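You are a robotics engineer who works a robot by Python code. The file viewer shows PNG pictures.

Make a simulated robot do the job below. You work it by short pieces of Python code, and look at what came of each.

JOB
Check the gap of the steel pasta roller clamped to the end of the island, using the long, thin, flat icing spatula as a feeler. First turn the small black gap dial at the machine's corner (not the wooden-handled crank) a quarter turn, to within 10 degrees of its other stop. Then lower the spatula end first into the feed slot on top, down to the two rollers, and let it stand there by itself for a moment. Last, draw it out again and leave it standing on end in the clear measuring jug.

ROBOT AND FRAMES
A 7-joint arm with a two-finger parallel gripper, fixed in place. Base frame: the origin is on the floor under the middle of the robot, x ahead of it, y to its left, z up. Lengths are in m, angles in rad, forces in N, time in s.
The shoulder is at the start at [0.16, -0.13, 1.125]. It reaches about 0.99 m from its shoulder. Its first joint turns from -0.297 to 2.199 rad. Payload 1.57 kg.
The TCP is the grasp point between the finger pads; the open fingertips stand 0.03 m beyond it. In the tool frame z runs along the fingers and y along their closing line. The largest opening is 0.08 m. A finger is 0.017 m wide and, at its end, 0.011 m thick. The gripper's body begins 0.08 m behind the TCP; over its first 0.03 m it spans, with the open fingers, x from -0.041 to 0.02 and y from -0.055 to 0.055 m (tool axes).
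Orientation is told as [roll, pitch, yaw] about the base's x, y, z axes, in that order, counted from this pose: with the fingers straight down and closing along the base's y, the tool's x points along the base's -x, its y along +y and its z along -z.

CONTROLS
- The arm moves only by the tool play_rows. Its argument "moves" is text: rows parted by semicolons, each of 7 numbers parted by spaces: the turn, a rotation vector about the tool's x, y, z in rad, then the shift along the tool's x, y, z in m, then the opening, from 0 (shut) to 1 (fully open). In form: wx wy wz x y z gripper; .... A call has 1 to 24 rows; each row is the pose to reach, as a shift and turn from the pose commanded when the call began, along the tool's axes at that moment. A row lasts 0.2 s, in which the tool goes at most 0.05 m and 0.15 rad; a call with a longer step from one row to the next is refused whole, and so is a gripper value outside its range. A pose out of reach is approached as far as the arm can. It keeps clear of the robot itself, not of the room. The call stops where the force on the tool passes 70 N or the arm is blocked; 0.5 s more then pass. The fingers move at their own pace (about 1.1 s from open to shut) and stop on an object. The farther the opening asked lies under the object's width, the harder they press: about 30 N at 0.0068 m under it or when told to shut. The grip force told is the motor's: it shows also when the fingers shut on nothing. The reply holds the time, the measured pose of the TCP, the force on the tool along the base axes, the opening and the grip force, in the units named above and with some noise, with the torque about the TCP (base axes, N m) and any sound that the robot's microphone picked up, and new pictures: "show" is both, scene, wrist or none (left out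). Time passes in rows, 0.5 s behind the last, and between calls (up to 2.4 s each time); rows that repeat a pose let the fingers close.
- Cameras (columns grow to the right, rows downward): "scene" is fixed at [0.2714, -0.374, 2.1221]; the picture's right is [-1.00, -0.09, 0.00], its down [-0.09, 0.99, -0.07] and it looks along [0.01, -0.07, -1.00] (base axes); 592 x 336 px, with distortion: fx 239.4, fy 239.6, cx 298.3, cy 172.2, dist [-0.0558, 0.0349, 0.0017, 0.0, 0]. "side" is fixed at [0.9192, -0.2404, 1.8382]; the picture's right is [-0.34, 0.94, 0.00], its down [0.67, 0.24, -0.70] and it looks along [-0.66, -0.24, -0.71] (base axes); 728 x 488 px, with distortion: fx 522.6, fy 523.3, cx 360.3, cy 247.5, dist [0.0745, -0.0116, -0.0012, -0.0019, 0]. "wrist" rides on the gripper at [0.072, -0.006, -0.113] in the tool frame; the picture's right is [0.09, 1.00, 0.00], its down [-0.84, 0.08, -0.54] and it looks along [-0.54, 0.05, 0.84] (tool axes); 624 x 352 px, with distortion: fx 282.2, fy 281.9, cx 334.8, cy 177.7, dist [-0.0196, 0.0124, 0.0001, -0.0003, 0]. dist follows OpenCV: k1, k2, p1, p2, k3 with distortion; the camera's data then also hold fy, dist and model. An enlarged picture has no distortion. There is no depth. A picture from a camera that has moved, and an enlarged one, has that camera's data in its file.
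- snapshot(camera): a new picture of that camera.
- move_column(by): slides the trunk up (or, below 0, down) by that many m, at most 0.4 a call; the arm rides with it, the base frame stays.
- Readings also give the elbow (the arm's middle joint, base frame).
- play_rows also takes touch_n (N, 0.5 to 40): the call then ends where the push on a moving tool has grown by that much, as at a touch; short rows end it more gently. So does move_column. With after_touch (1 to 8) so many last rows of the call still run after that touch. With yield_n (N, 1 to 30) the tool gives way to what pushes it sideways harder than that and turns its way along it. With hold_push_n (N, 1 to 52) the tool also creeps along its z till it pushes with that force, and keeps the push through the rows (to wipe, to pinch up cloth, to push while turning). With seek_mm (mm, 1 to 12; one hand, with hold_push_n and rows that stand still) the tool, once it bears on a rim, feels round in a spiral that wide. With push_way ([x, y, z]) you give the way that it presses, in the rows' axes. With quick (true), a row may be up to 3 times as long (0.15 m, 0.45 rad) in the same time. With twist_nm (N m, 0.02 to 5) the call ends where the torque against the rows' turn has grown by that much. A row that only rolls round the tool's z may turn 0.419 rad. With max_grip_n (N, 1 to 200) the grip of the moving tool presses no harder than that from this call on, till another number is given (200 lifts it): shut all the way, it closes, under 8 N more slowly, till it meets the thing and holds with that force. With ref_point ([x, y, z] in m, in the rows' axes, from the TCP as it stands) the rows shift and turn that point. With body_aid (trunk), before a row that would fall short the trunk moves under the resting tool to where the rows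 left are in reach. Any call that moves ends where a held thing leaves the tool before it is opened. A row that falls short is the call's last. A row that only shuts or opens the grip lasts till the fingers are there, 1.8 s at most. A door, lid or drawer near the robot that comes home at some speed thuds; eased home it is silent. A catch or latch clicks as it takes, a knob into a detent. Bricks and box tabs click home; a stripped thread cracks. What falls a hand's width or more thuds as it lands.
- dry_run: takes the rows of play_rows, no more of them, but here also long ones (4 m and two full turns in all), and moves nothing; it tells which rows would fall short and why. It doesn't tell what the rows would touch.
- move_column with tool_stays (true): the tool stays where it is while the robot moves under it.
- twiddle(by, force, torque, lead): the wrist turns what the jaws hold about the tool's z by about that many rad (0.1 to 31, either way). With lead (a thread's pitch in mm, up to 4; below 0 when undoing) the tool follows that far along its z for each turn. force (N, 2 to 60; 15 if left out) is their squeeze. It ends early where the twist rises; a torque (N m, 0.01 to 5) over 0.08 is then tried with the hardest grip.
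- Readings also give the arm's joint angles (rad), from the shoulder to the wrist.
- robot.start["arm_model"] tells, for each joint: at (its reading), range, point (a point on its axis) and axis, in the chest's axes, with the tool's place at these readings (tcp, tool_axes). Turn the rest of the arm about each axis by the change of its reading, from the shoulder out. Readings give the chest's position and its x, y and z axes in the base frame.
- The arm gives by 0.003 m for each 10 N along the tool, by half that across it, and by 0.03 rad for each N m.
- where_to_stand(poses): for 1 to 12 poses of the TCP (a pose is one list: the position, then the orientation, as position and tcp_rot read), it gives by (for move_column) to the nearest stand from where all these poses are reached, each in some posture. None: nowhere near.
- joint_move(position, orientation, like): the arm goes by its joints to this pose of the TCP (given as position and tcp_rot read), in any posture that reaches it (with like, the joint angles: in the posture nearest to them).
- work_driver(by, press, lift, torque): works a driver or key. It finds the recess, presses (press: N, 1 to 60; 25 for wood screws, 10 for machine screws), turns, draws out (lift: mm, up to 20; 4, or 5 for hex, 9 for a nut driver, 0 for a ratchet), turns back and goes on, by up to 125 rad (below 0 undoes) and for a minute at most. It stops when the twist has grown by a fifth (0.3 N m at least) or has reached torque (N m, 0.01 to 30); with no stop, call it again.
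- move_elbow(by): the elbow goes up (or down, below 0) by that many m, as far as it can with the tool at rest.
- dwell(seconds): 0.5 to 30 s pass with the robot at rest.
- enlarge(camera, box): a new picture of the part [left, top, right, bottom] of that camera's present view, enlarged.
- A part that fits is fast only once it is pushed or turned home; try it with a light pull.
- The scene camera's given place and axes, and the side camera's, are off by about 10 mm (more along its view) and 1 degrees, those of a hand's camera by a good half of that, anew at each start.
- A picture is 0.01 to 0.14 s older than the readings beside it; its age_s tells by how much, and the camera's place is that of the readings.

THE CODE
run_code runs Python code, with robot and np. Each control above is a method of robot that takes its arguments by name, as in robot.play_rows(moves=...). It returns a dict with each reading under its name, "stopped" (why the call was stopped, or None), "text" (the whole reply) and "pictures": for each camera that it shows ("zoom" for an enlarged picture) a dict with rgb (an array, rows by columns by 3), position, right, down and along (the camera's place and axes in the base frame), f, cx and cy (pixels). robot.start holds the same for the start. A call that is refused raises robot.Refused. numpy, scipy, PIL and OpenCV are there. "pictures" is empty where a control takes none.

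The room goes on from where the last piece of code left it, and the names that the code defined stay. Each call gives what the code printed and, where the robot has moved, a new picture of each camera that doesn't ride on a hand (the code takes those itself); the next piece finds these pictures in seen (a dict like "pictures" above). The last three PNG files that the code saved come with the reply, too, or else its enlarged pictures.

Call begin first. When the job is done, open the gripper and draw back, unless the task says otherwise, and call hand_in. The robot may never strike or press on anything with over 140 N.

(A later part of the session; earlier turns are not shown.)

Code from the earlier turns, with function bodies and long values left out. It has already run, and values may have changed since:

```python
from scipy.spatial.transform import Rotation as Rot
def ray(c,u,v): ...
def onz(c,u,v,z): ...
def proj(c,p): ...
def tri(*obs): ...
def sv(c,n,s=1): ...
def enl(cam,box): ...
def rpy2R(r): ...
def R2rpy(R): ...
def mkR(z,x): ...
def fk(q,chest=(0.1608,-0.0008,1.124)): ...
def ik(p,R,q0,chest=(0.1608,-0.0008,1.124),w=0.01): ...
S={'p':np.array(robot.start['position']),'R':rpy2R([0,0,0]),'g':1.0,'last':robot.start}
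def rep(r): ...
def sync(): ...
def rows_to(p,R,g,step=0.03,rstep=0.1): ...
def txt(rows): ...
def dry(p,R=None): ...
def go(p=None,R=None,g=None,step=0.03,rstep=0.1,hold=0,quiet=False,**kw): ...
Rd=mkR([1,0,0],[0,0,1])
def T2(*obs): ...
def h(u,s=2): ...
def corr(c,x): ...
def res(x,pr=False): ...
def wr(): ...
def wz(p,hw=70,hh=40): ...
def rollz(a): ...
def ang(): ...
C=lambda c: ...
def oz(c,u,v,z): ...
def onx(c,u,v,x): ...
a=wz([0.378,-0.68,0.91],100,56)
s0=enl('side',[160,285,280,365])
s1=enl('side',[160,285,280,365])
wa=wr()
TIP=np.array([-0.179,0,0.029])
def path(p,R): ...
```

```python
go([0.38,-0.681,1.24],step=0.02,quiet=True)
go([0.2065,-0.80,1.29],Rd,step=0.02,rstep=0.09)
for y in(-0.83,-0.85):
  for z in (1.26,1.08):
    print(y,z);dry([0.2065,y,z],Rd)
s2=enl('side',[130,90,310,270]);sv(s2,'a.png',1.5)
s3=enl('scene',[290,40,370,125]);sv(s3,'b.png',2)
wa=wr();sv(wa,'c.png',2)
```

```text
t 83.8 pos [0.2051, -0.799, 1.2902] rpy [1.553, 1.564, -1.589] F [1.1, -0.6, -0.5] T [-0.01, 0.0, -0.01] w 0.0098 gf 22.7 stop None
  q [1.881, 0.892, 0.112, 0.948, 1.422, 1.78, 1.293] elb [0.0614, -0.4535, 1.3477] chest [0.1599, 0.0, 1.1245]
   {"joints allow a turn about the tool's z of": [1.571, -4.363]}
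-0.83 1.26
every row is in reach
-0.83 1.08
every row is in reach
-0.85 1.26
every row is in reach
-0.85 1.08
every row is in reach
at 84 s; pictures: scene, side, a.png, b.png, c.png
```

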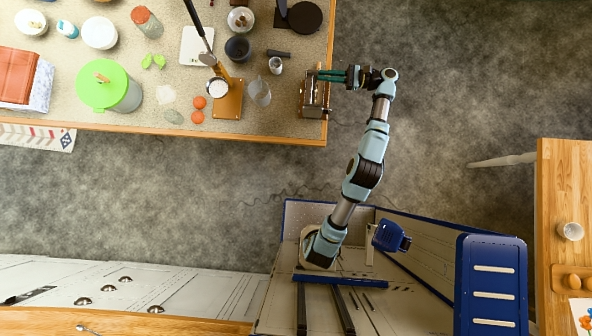

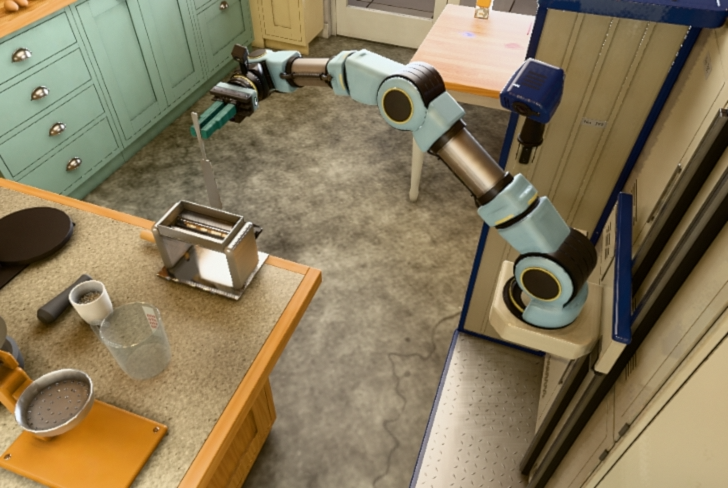

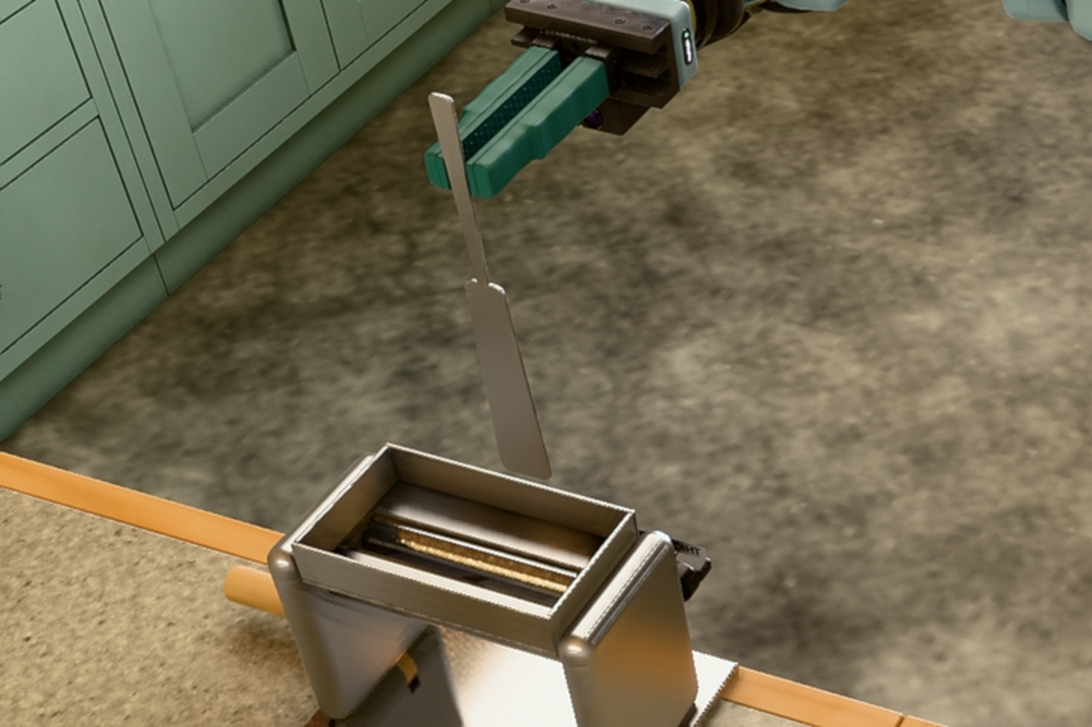

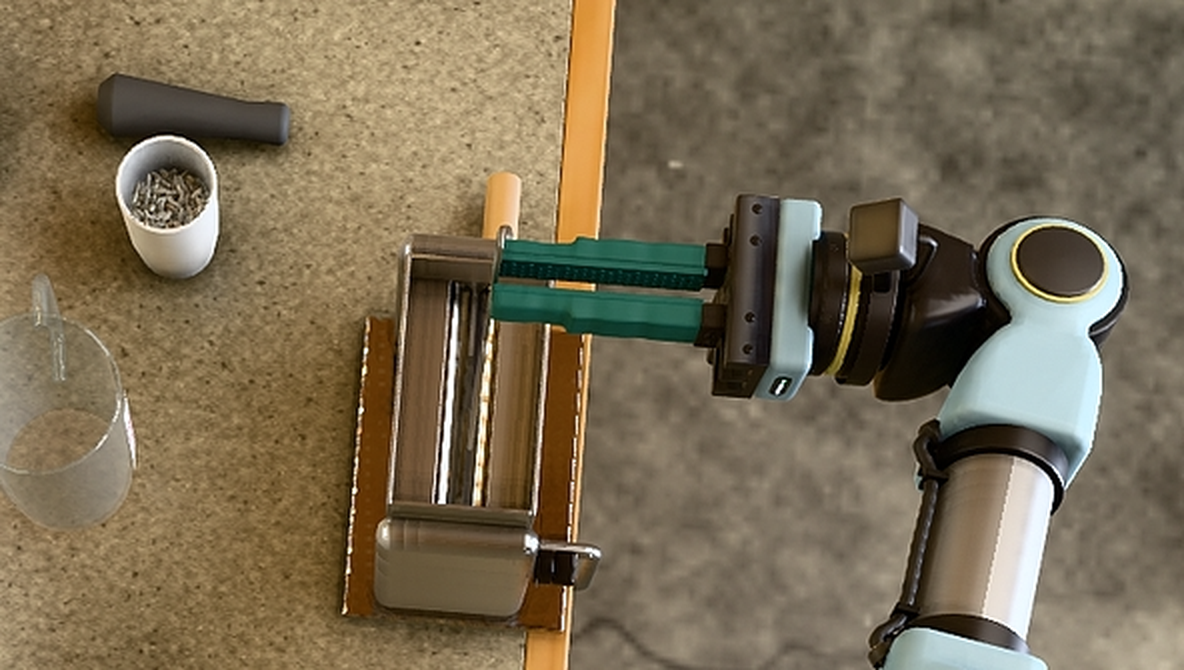

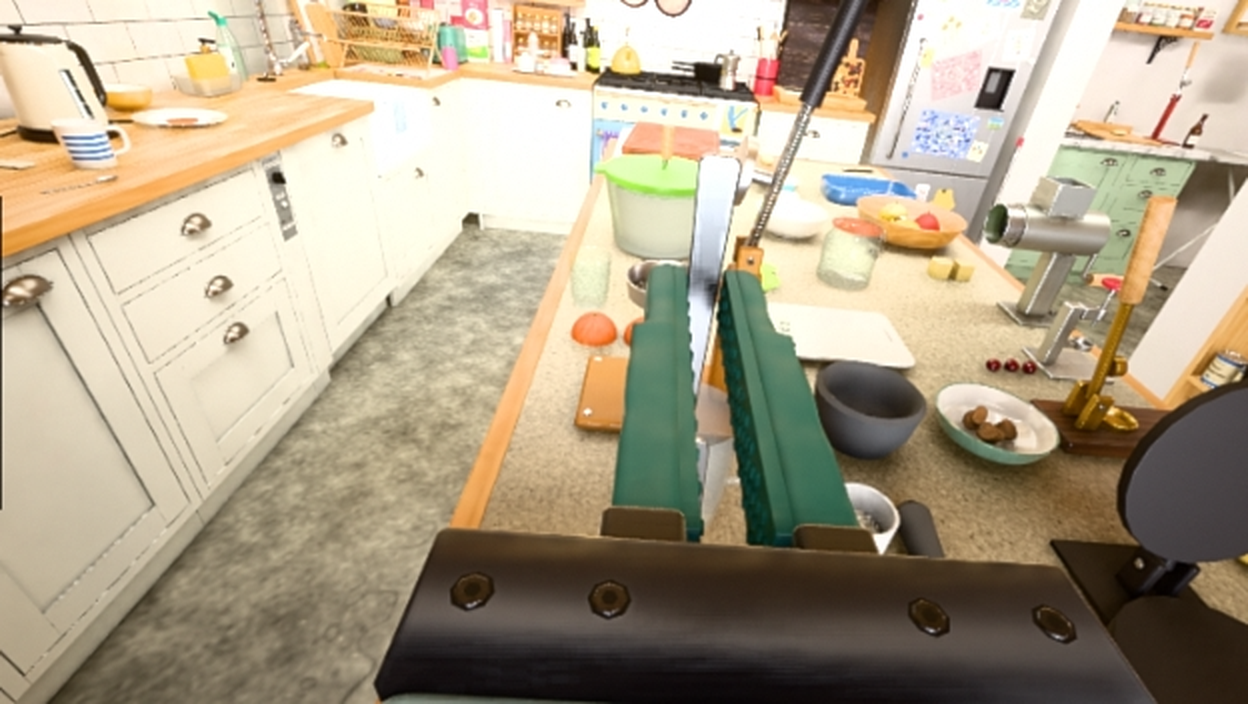

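```python
go([0.2075,-0.845,1.27],Rd,step=0.015,quiet=True)
go([0.2075,-0.845,1.212],Rd,step=0.006,touch_n=2.5)
s2=enl('side',[150,130,280,260]);sv(s2,'a.png',1.5)
s3=enl('scene',[295,62,345,108]);sv(s3,'b.png',2)
```

```text
t 87.7 pos [0.2075, -0.8451, 1.2127] rpy [2.517, 1.564, -0.621] F [-0.7, 0.5, 0.2] T [-0.01, 0.02, 0.0] w 0.0098 gf 22.9 stop None
  q [1.855, 1.129, 0.129, 0.695, 1.407, 1.77, 1.314] elb [0.0573, -0.4963, 1.2626] chest [0.1599, -0.0001, 1.1245]
   {"joints allow a turn about the tool's z of": [1.571, -4.363]}
at 88 s; pictures: scene, side, a.png, b.png
```

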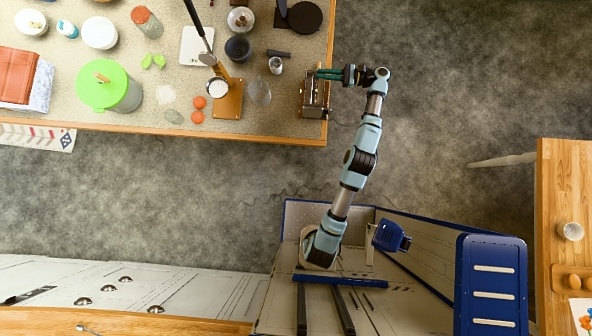

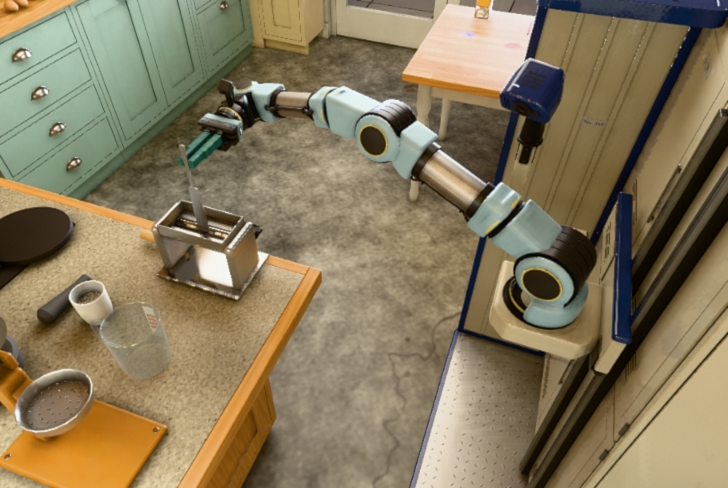

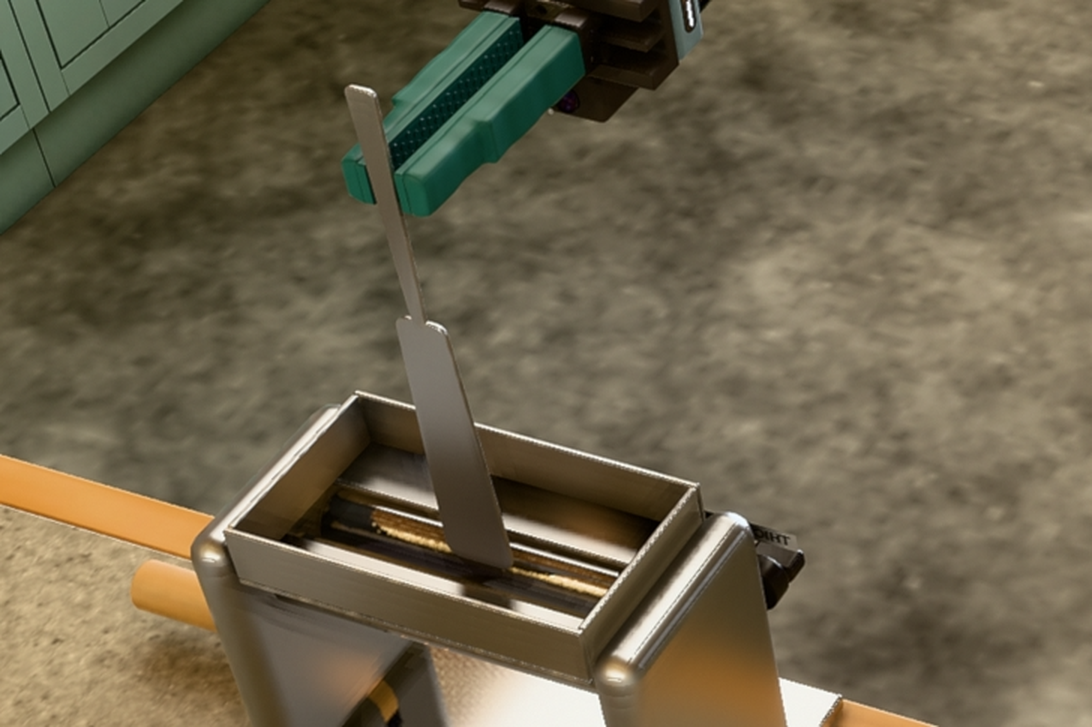

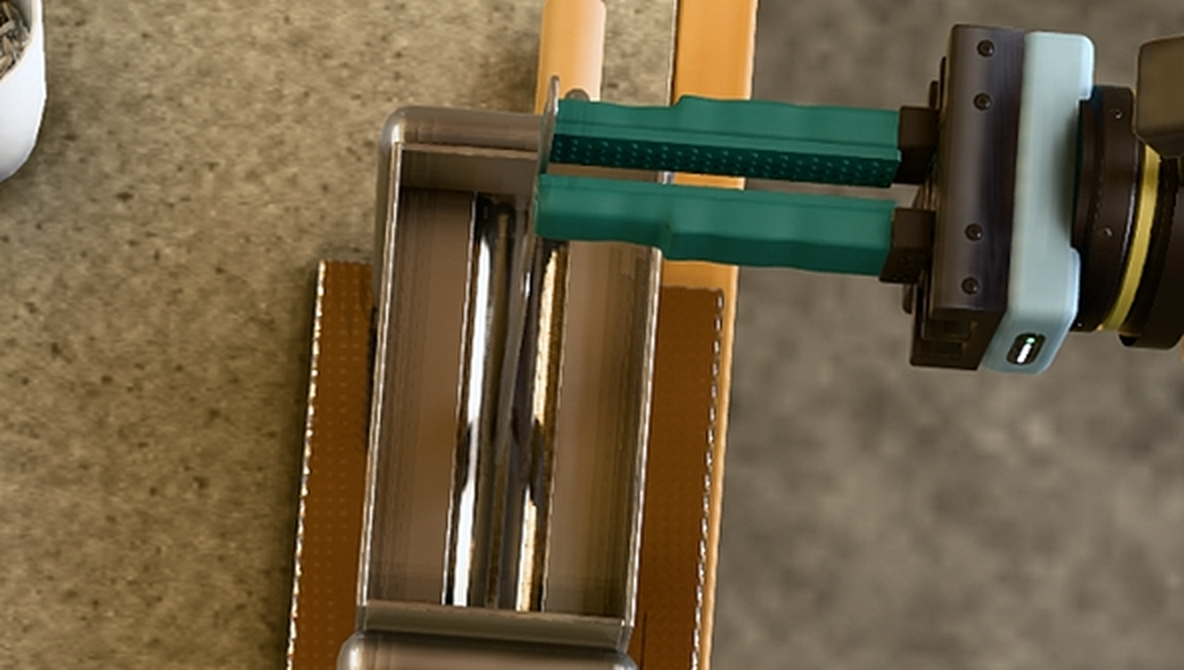

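```python
r=go([0.2075,-0.845,1.178],Rd,step=0.0015,touch_n=1.5)
print(robot.dwell(seconds=1)['ft_force'])
s2=enl('side',[150,130,280,260]);sv(s2,'a.png',1.5)
s3=enl('scene',[295,62,345,108]);sv(s3,'b.png',2)
wa=wr();sv(wa,'c.png',2)
```

```text
t 90.4 pos [0.2065, -0.8441, 1.2008] rpy [2.451, 1.563, -0.69] F [-0.8, -0.2, 1.3] T [-0.01, -0.02, 0.0] w 0.0098 gf 23.2 stop stopped in row 11: the force on the tool changed by as much as was asked; the commanded pose now lies on the row's line, as far along as the tool got
  q [1.857, 1.14, 0.129, 0.709, 1.401, 1.766, 1.288] elb [0.0592, -0.4979, 1.256] chest [0.1599, 0.0, 1.1245]
   {"joints allow a turn about the tool's z of": [1.571, -4.363], 'stopped in row 11': "the force on the tool changed by as much as was asked; the commanded pose now lies on the row's line, as far along as the tool got"}
[-0.2, -0.8, 1.4]
at 91 s; pictures: scene, side, a.png, b.png, c.png
```

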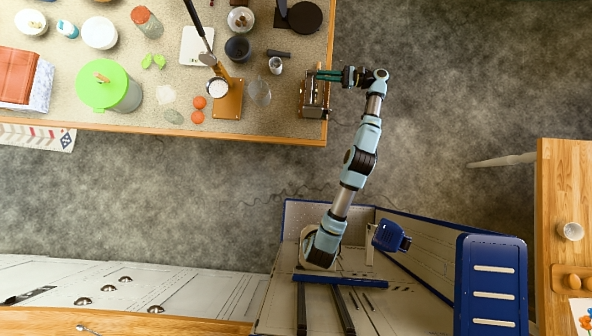

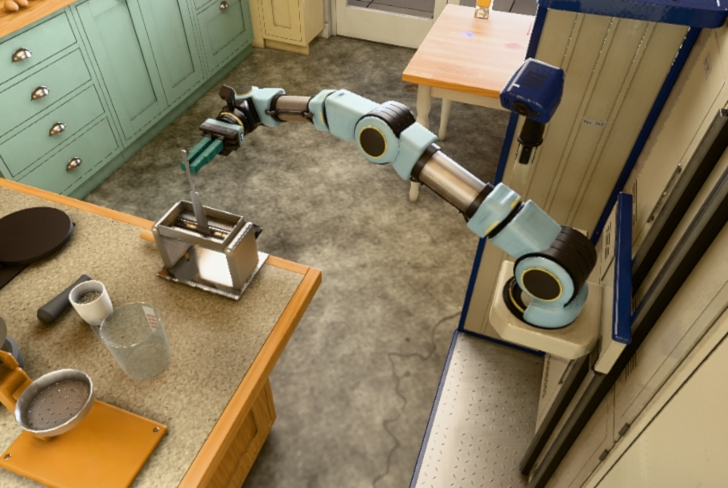

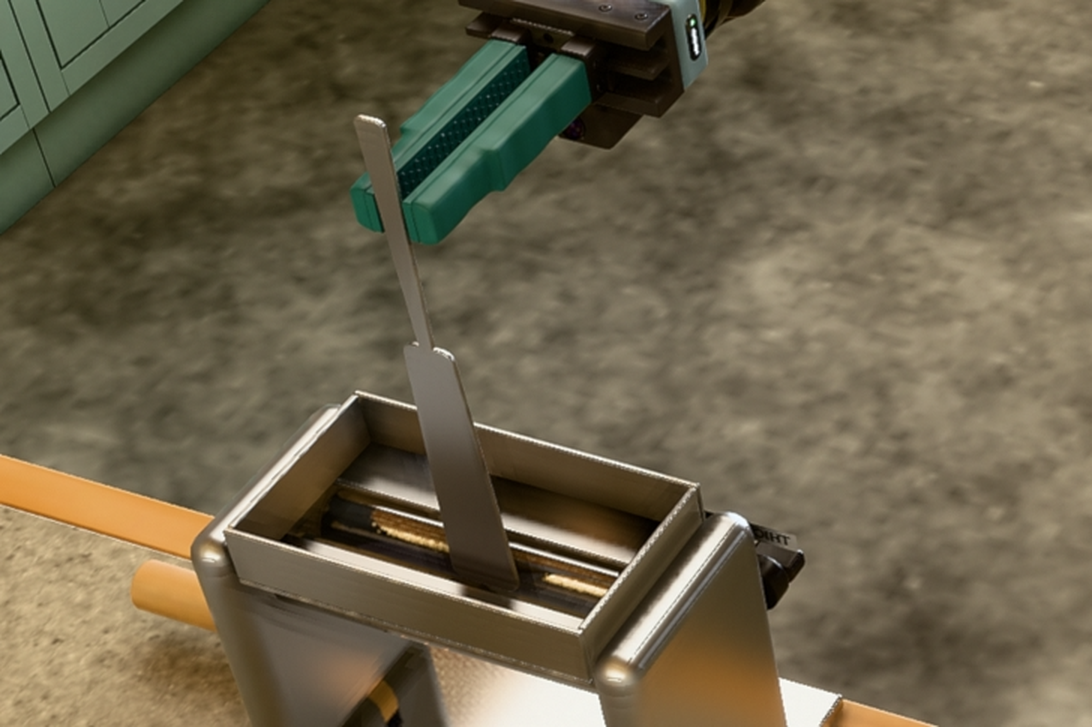

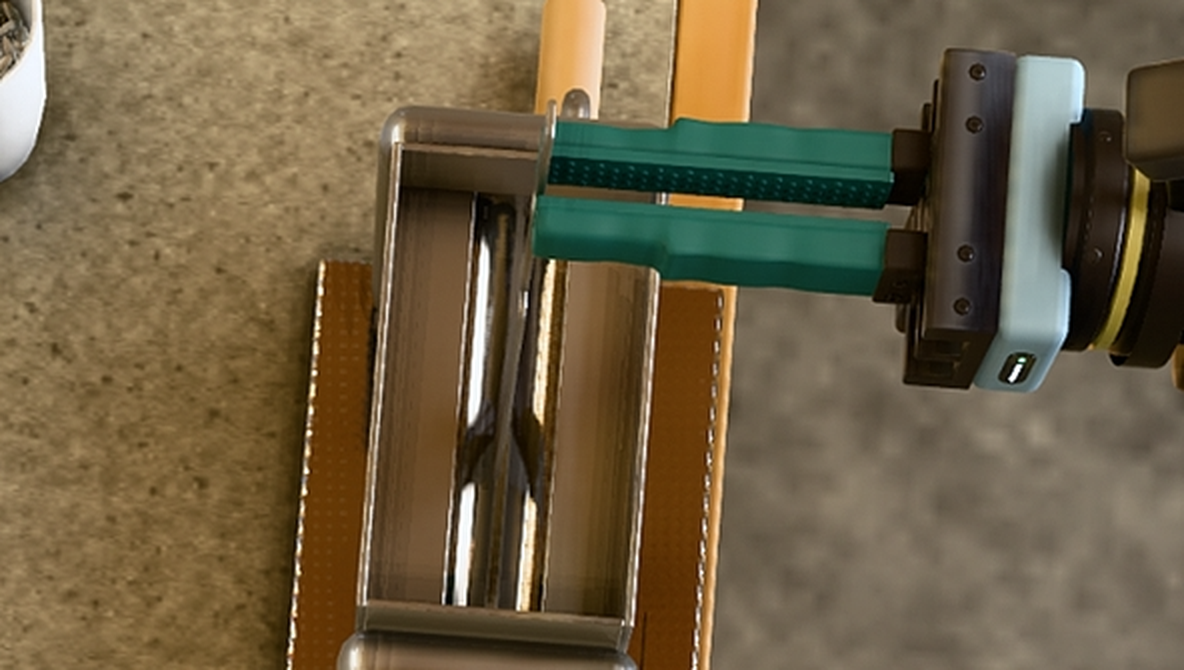

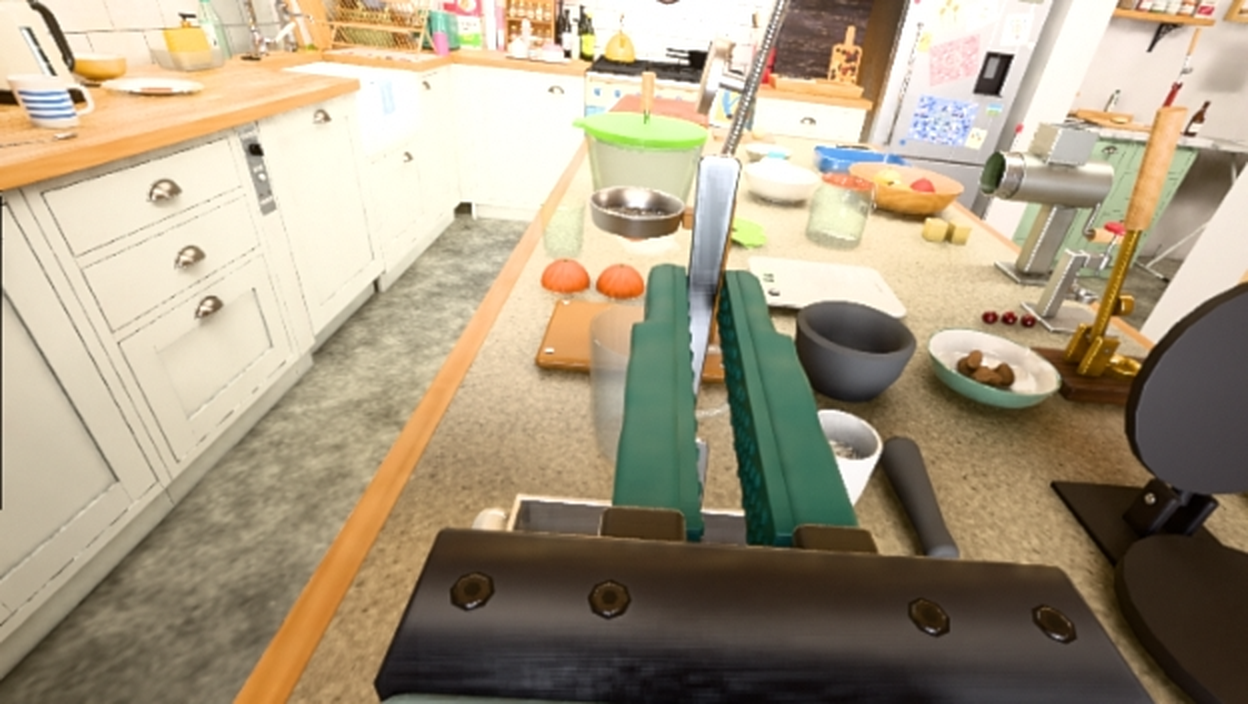

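```python
s4=enl('side',[178,205,228,245]);sv(s4,'a.png',1.5)
s5=enl('scene',[302,83,328,103]);sv(s5,'b.png',2)
print(s4['f'],s5['f'])
```

```text
6383.8 3601.7
at 91 s; pictures: a.png, b.png
```

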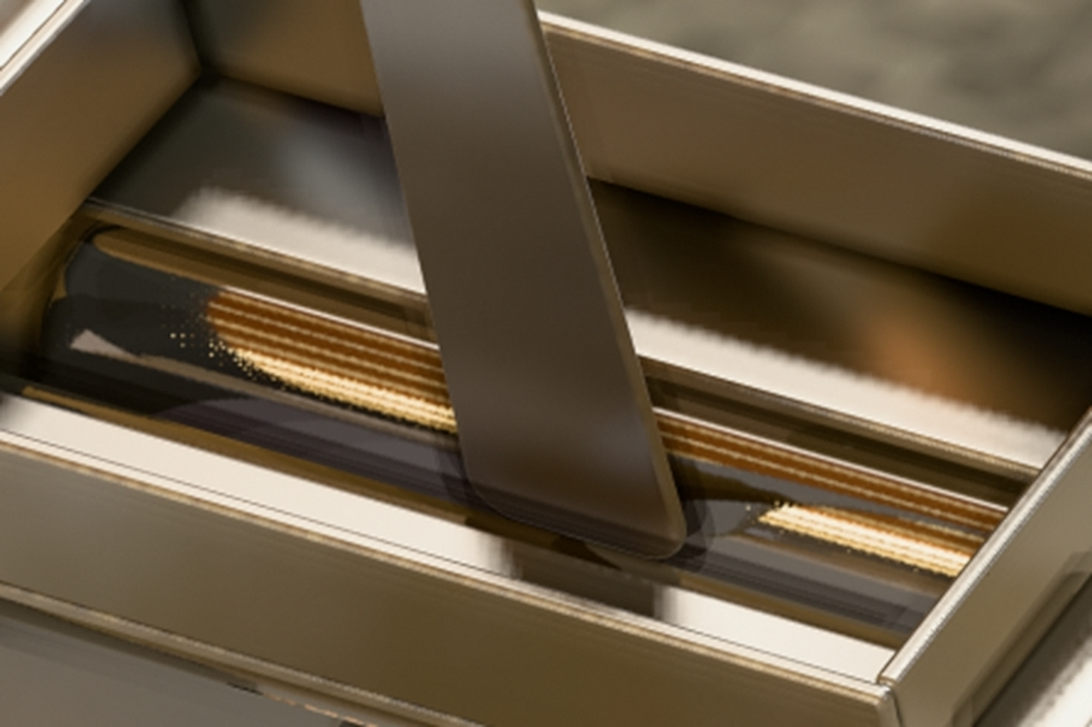

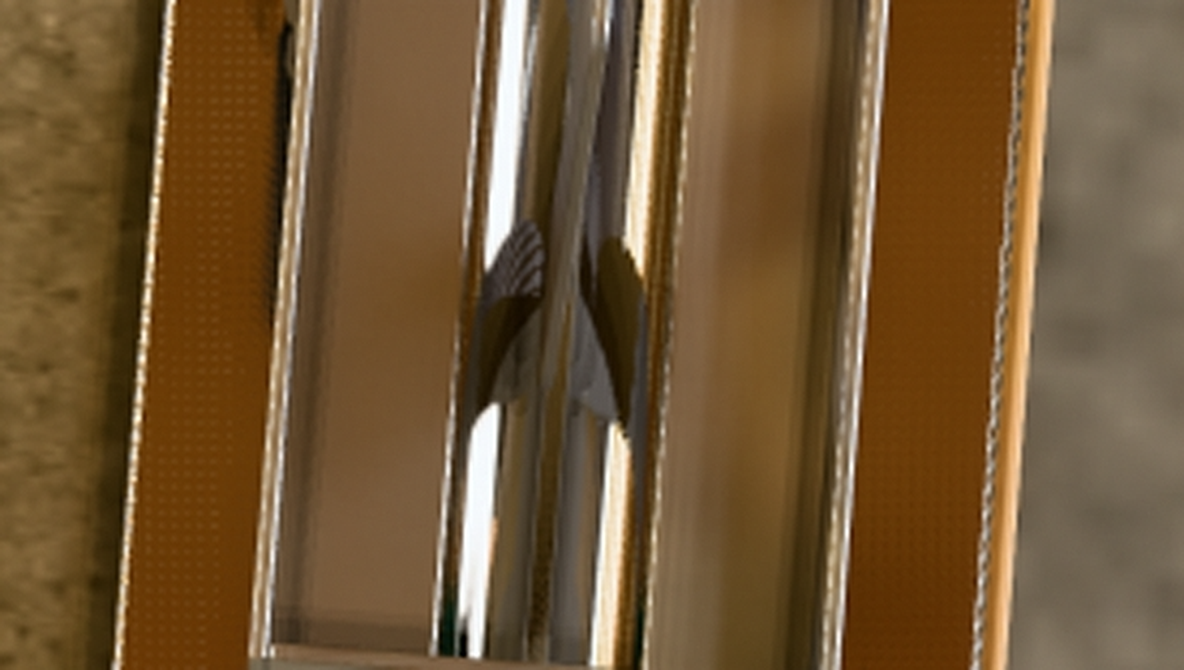

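```python
def tipnow():
    r=S['last'];return np.array(r['position'])+rpy2R(r['tcp_rot'])@TIP
def probe(x,y=-0.845,z0=1.212,z1=1.185,tn=1.2,R=None):
    R=Rd if R is None else R
    go([S['p'][0],S['p'][1],z0],R,step=0.004,quiet=True)
    go([x,y,z0],R,step=0.003,quiet=True,hold=1)
    rows=rows_to([x,y,z1],R,0,0.00113)[:24]
    r=robot.play_rows(moves=txt(rows),touch_n=tn);S['last']=r;sync();S['R']=R
    d=robot.dwell(seconds=0.8);S['last']=d
    print(x,'tcp',d['position'],'tip',tipnow(),'F',d['ft_force'],'T',d['torque'],bool(r['stopped']))
for x in (0.2095,0.2055,0.2025,0.2125):
    probe(x)
```

```text
0.2095 tcp [0.2106, -0.8457, 1.2022] tip [ 0.2395 -0.8448  1.0232] F [0.3, 0.3, -0.3] T [-0.01, -0.01, 0.01] True
0.2055 tcp [0.2051, -0.844, 1.2004] tip [ 0.2336 -0.8429  1.0213] F [0.4, 0.4, -0.1] T [-0.03, -0.11, 0.0] True
0.2025 tcp [0.2029, -0.8459, 1.2004] tip [ 0.2315 -0.8451  1.0213] F [0.4, 0.1, 0.0] T [-0.05, -0.08, 0.02] True
0.2125 tcp [0.2125, -0.8443, 1.2075] tip [ 0.2406 -0.8434  1.0284] F [0.0, -0.3, 0.6] T [-0.02, 0.02, -0.01] True
at 112 s; pictures: scene, side
```

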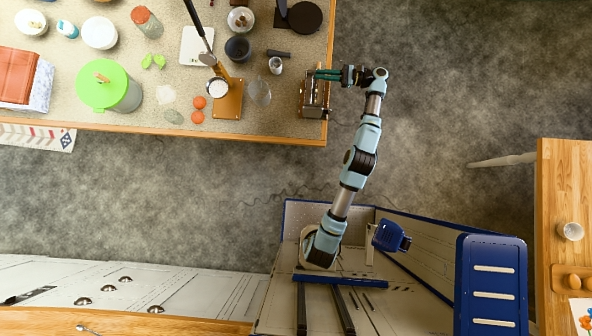

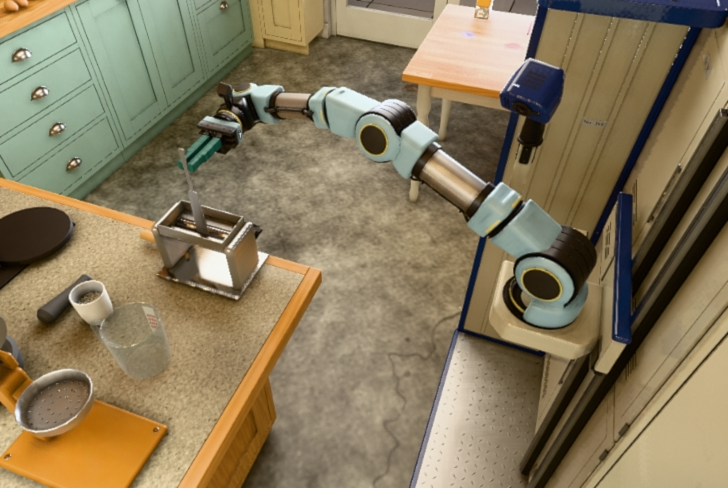

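```python
def step_to(p,R=None,hold=5):
    r=go(p,R,step=0.002,hold=hold,quiet=True)
    print('cmd',S['p'],'tcp',r['position'],'tip',tipnow(),'F',r.get('mean force'),'T',r['torque'],'w',r['grip_width'])
    return r
go([0.2125,-0.845,1.212],Rd,step=0.003,quiet=True)
step_to([0.2075,-0.845,1.210])
for z in np.arange(1.204,1.190,-0.001):
    r=step_to([0.2075,-0.845,z])
    if r['mean force'][2]>3: break
s4=enl('side',[178,205,228,245]);sv(s4,'a.png',1.5)
s5=enl('scene',[302,83,328,103]);sv(s5,'b.png',2)
```

```text
cmd [ 0.2075 -0.845   1.21  ] tcp [0.2049, -0.8453, 1.2099] tip [ 0.2329 -0.8443  1.0307] F [-0.12, 0.1, -0.4] T [0.02, 0.04, -0.02] w 0.0098
cmd [ 0.2075 -0.845   1.204 ] tcp [0.208, -0.8447, 1.2049] tip [ 0.2362 -0.8444  1.0258] F [-0.63, -0.45, 2.81] T [-0.1, -0.05, 0.02] w 0.0098
cmd [ 0.2075 -0.845   1.203 ] tcp [0.2079, -0.8452, 1.2049] tip [ 0.2366 -0.8447  1.0259] F [-0.85, 0.15, 4.81] T [0.0, -0.09, 0.02] w 0.0098
at 118 s; pictures: scene, side, a.png, b.png
```

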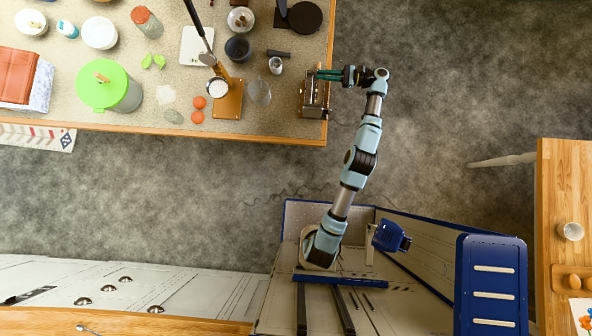

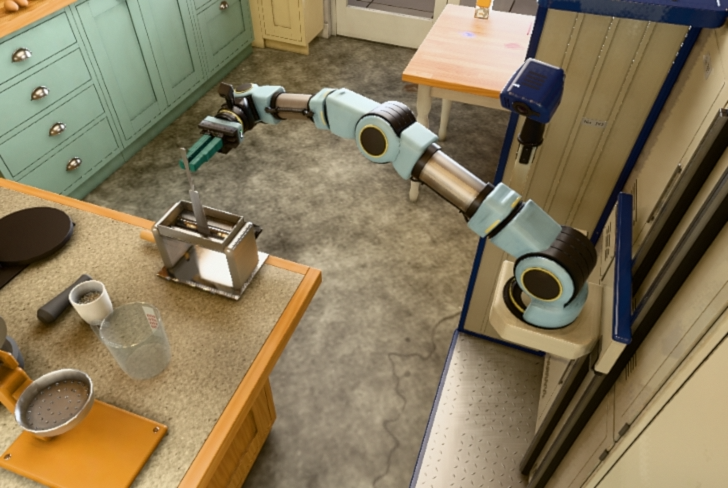

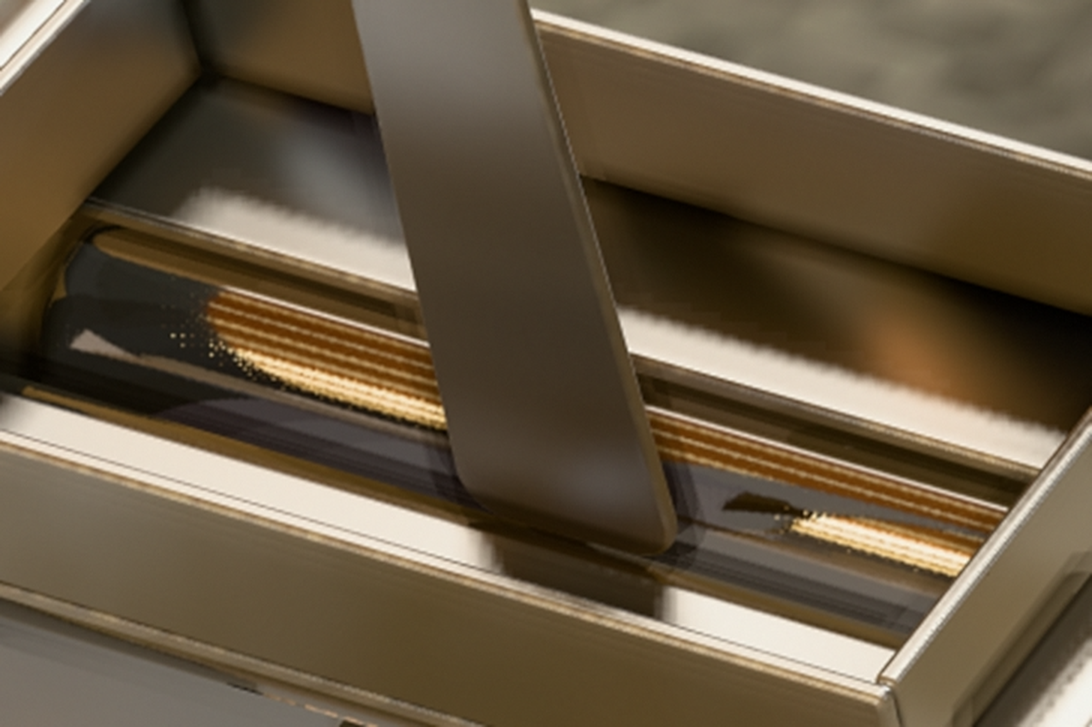

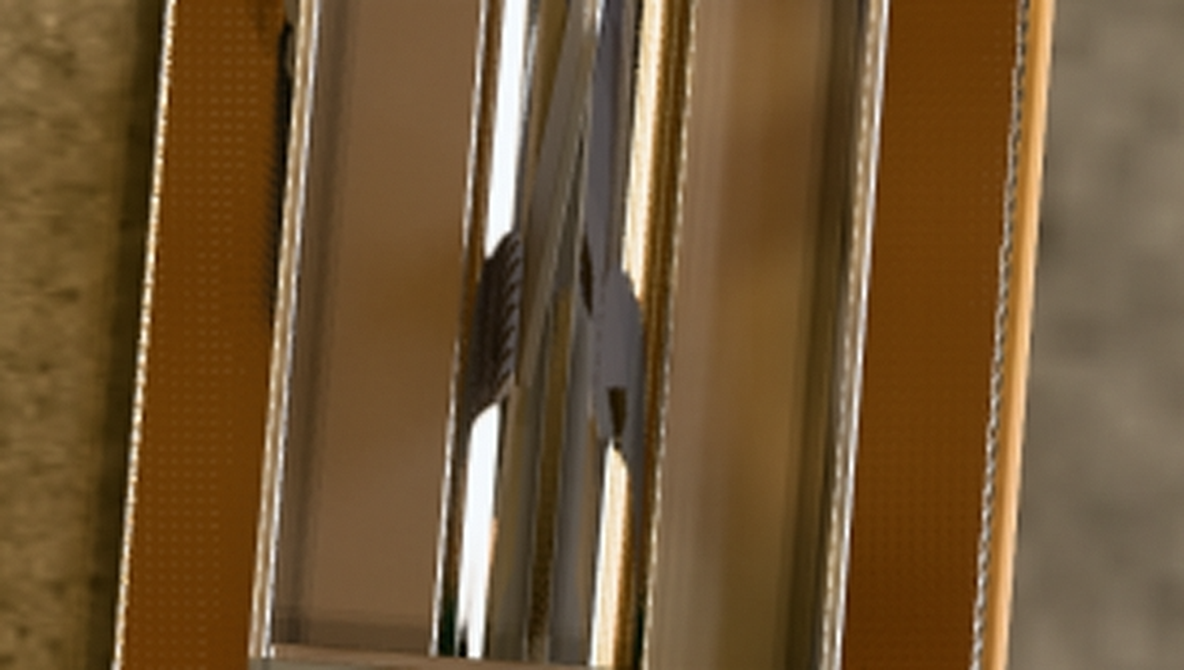

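```python
def Ry(a): return Rot.from_rotvec([0,a,0]).as_matrix()
Rp=Ry(0.028)@Rd
TIP=np.array([-0.1785,0,0.034])
step_to([0.2075,-0.845,1.210])
step_to([0.2070,-0.845,1.210],Rp)
step_to([0.2070,-0.845,1.206],Rp)
s5=enl('scene',[302,83,328,103]);sv(s5,'a.png',2)
for z in np.arange(1.205,1.190,-0.001):
    r=step_to([0.2070,-0.845,z])
    if r['mean force'][2]>2: break
s5=enl('scene',[302,83,328,103]);sv(s5,'b.png',2)
s4=enl('side',[178,205,228,245]);sv(s4,'c.png',1.5)
```

```text
cmd [ 0.2075 -0.845   1.21  ] tcp [0.2072, -0.8454, 1.2076] tip [ 0.2402 -0.8443  1.0289] F [0.1, -0.09, -0.59] T [-0.02, 0.03, -0.02] w 0.0098
cmd [ 0.207 -0.845  1.21 ] tcp [0.207, -0.8453, 1.2079] tip [ 0.2352 -0.8445  1.0284] F [-0.08, -0.16, -0.36] T [0.01, 0.0, -0.01] w 0.0098
cmd [ 0.207 -0.845  1.206] tcp [0.2052, -0.8449, 1.2055] tip [ 0.2334 -0.8441  1.026 ] F [-0.08, 0.04, -0.39] T [-0.02, -0.03, 0.02] w 0.0098
cmd [ 0.207 -0.845  1.205] tcp [0.2064, -0.845, 1.205] tip [ 0.2346 -0.8442  1.0255] F [-0.15, 0.06, -0.3] T [-0.03, 0.01, -0.02] w 0.0098
cmd [ 0.207 -0.845  1.204] tcp [0.207, -0.8464, 1.203] tip [ 0.2355 -0.8456  1.0235] F [0.14, -0.04, -0.56] T [0.02, 0.03, 0.01] w 0.0098
cmd [ 0.207 -0.845  1.203] tcp [0.2072, -0.8444, 1.2014] tip [ 0.2363 -0.8437  1.022 ] F [0.54, -0.38, -0.45] T [-0.02, -0.12, -0.04] w 0.0098
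cmd [ 0.207 -0.845  1.202] tcp [0.2076, -0.8454, 1.2011] tip [ 0.2367 -0.8447  1.0217] F [0.96, -0.01, -0.34] T [0.0, -0.1, -0.02] w 0.0098
cmd [ 0.207 -0.845  1.201] tcp [0.2076, -0.8454, 1.2011] tip [ 0.2365 -0.8446  1.0217] F [0.98, 0.06, -0.3] T [0.0, -0.09, -0.01] w 0.0098
cmd [ 0.207 -0.845  1.2  ] tcp [0.2069, -0.8449, 1.2001] tip [ 0.2358 -0.8444  1.0207] F [0.24, -0.04, 2.65] T [-0.01, -0.13, 0.02] w 0.0098
at 130 s; pictures: scene, side, a.png, b.png, c.png
```

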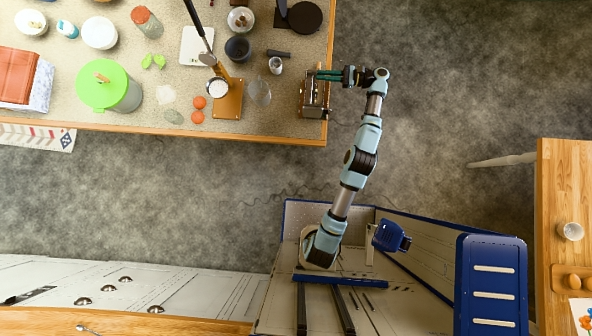

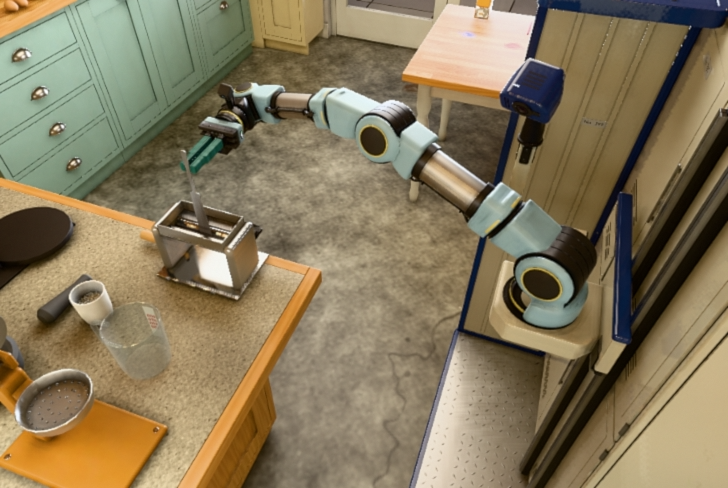

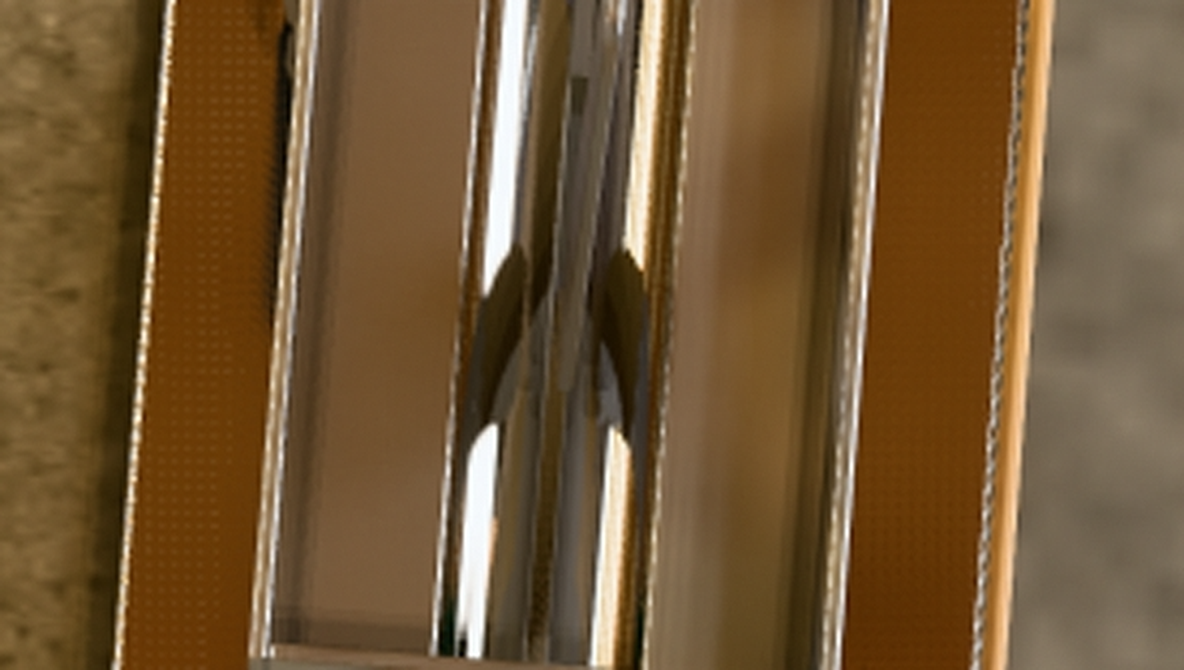

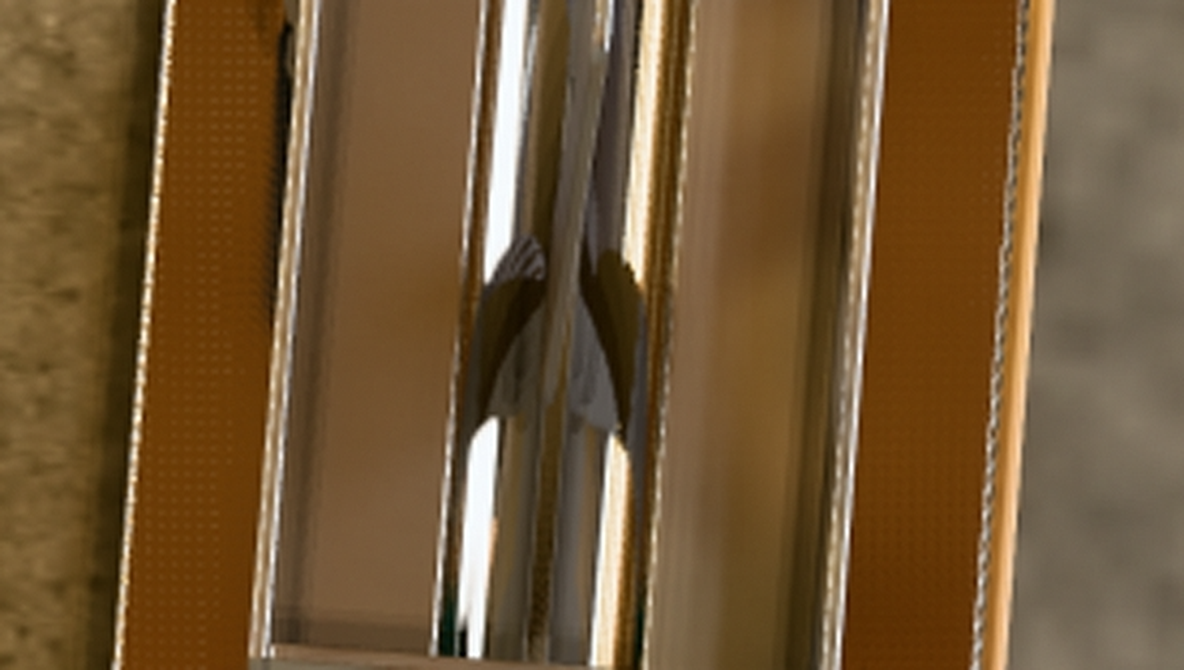

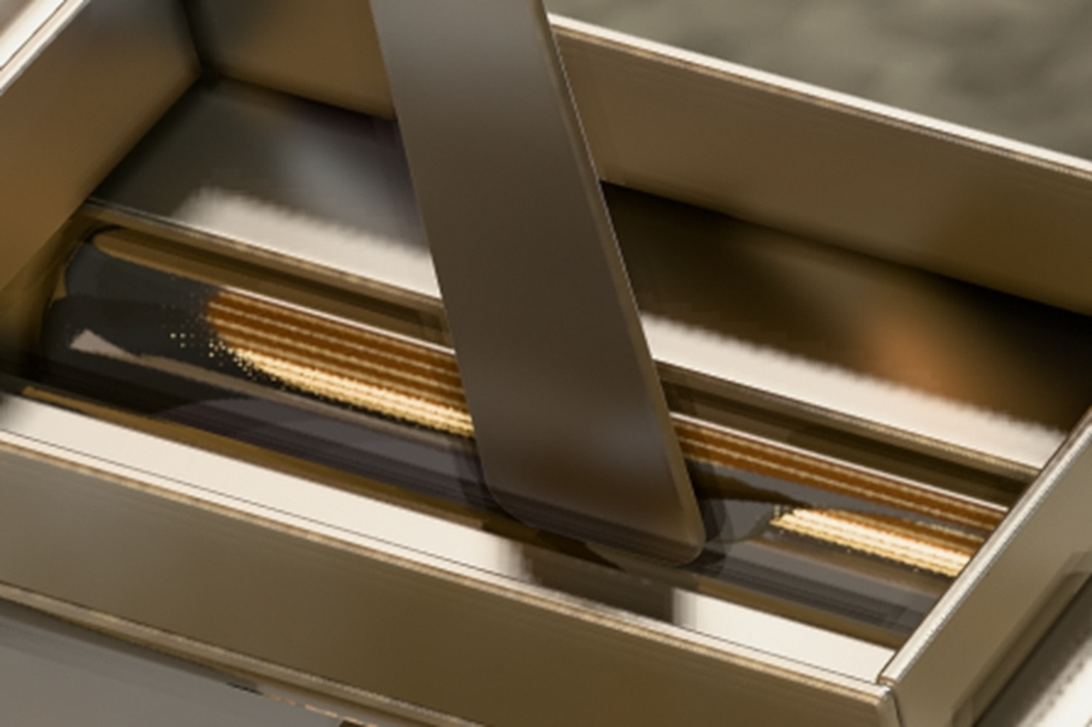

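```python
def Rz(a): return Rot.from_rotvec([0,0,a]).as_matrix()
def Rx(a): return Rot.from_rotvec([a,0,0]).as_matrix()
G=np.array([0,0,0.029])
def pose(gx,gy,gz,yaw=0,pitch=0.028,roll=0):
    R=Rz(yaw)@Rx(roll)@Ry(pitch)@Rd
    return np.array([gx,gy,gz])-R@G,R
for yaw in (0,0.025,0.05,0,-0.025,-0.05,0):
    print('yaw',yaw,end=' ')
    r=step_to(*pose(0.236,-0.845,1.1988,yaw))
```

```text
yaw 0 cmd [ 0.207  -0.845   1.1996] tcp [0.2069, -0.8448, 1.2001] tip [ 0.2359 -0.8442  1.0207] F [0.09, -0.05, 2.69] T [-0.03, -0.13, -0.05] w 0.0098
yaw 0.025 cmd [ 0.207  -0.8457  1.1996] tcp [0.2077, -0.8459, 1.2011] tip [ 0.236  -0.8449  1.0216] F [0.06, 0.38, 4.92] T [-0.03, -0.19, -0.02] w 0.0098
yaw 0.05 cmd [ 0.207  -0.8464  1.1996] tcp [0.206, -0.8464, 1.2014] tip [ 0.2348 -0.8445  1.022 ] F [-0.48, 0.43, 4.81] T [0.03, -0.05, -0.03] w 0.0098
yaw 0 cmd [ 0.207  -0.845   1.1996] tcp [0.2069, -0.8455, 1.2013] tip [ 0.2357 -0.8455  1.0219] F [0.18, 0.55, 4.82] T [-0.04, -0.2, 0.01] w 0.0098
yaw -0.025 cmd [ 0.207  -0.8443  1.1996] tcp [0.2071, -0.8448, 1.2003] tip [ 0.2359 -0.8459  1.0209] F [0.4, -0.43, 6.36] T [0.01, -0.28, 0.0] w 0.0098
yaw -0.05 cmd [ 0.207  -0.8436  1.1996] tcp [0.2073, -0.8438, 1.2027] tip [ 0.2359 -0.8452  1.0233] F [-0.11, -0.36, 4.78] T [0.0, -0.19, -0.02] w 0.0098
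yaw 0 cmd [ 0.207  -0.845   1.1996] tcp [0.2062, -0.846, 1.201] tip [ 0.2351 -0.8456  1.0216] F [0.2, 0.59, 4.6] T [0.05, -0.19, -0.01] w 0.0098
at 139 s; pictures: scene, side
```

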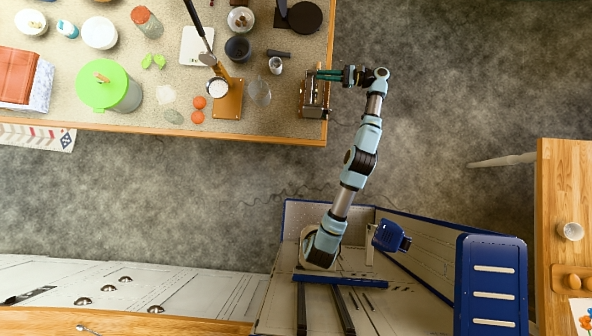

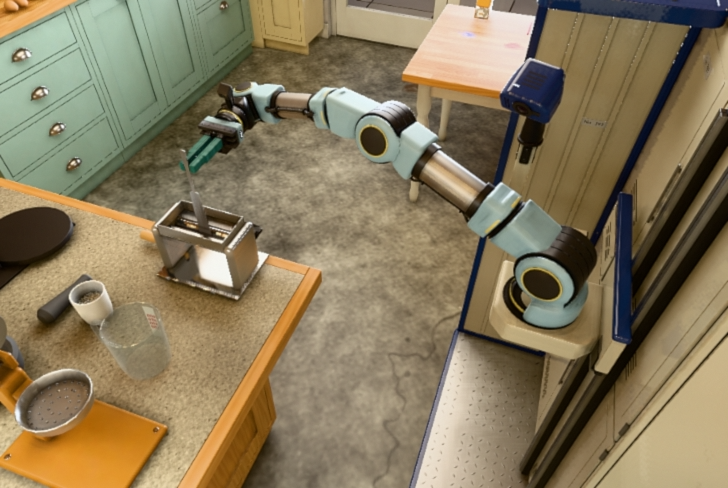

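```python
r=step_to(*pose(0.236,-0.845,1.1982,0))
for gz in np.arange(1.1988,1.2035,0.0004):
    r=step_to(*pose(0.236,-0.845,gz,0),hold=4)
```

```text
cmd [ 0.207 -0.845  1.199] tcp [0.2071, -0.8454, 1.2017] tip [ 0.2356 -0.8455  1.0222] F [-0.17, 0.45, 6.95] T [0.01, -0.17, 0.0] w 0.0098
cmd [ 0.207  -0.845   1.1996] tcp [0.2072, -0.845, 1.2018] tip [ 0.2359 -0.8451  1.0224] F [-0.05, 0.25, 5.4] T [-0.03, -0.19, -0.01] w 0.0098
cmd [ 0.207 -0.845  1.2  ] tcp [0.2071, -0.845, 1.2018] tip [ 0.2356 -0.8451  1.0223] F [0.49, 0.24, 5.33] T [-0.04, -0.2, -0.01] w 0.0098
cmd [ 0.207  -0.845   1.2004] tcp [0.2079, -0.8452, 1.2024] tip [ 0.236  -0.8453  1.0229] F [0.23, -0.12, 3.38] T [-0.04, -0.14, 0.0] w 0.0098
cmd [ 0.207  -0.845   1.2008] tcp [0.2079, -0.8452, 1.2024] tip [ 0.236  -0.8452  1.0229] F [0.12, -0.17, 3.54] T [-0.07, -0.19, -0.01] w 0.0098
cmd [ 0.207  -0.845   1.2012] tcp [0.2069, -0.8471, 1.2021] tip [ 0.2352 -0.8466  1.0226] F [0.2, 0.08, -0.39] T [-0.02, 0.02, 0.01] w 0.0098
cmd [ 0.207  -0.845   1.2016] tcp [0.2066, -0.8469, 1.2024] tip [ 0.2355 -0.8465  1.023 ] F [-0.25, -0.2, 2.52] T [-0.04, 0.01, -0.02] w 0.0098
cmd [ 0.207 -0.845  1.202] tcp [0.2074, -0.8459, 1.2023] tip [ 0.236  -0.8448  1.0229] F [-0.06, 0.31, 0.68] T [0.08, -0.03, 0.02] w 0.0098
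cmd [ 0.207  -0.845   1.2024] tcp [0.2074, -0.8459, 1.2023] tip [ 0.2363 -0.8449  1.0229] F [0.02, 0.43, 0.67] T [0.06, -0.02, 0.02] w 0.0098
cmd [ 0.207  -0.845   1.2028] tcp [0.2074, -0.8459, 1.2023] tip [ 0.2365 -0.8451  1.0229] F [0.04, 0.57, 1.22] T [0.02, -0.02, 0.04] w 0.0098
cmd [ 0.207  -0.845   1.2032] tcp [0.2074, -0.8458, 1.2023] tip [ 0.2365 -0.8452  1.0229] F [0.35, 0.13, 0.36] T [0.05, 0.0, -0.01] w 0.0098
cmd [ 0.207  -0.845   1.2036] tcp [0.2069, -0.8466, 1.2032] tip [ 0.2358 -0.8459  1.0238] F [0.16, -0.05, -0.66] T [0.04, 0.01, 0.01] w 0.0098
cmd [ 0.207 -0.845  1.204] tcp [0.2069, -0.8466, 1.2032] tip [ 0.2358 -0.8459  1.0238] F [0.04, -0.26, -0.37] T [0.0, 0.0, 0.01] w 0.0098
at 154 s; pictures: scene, side
```

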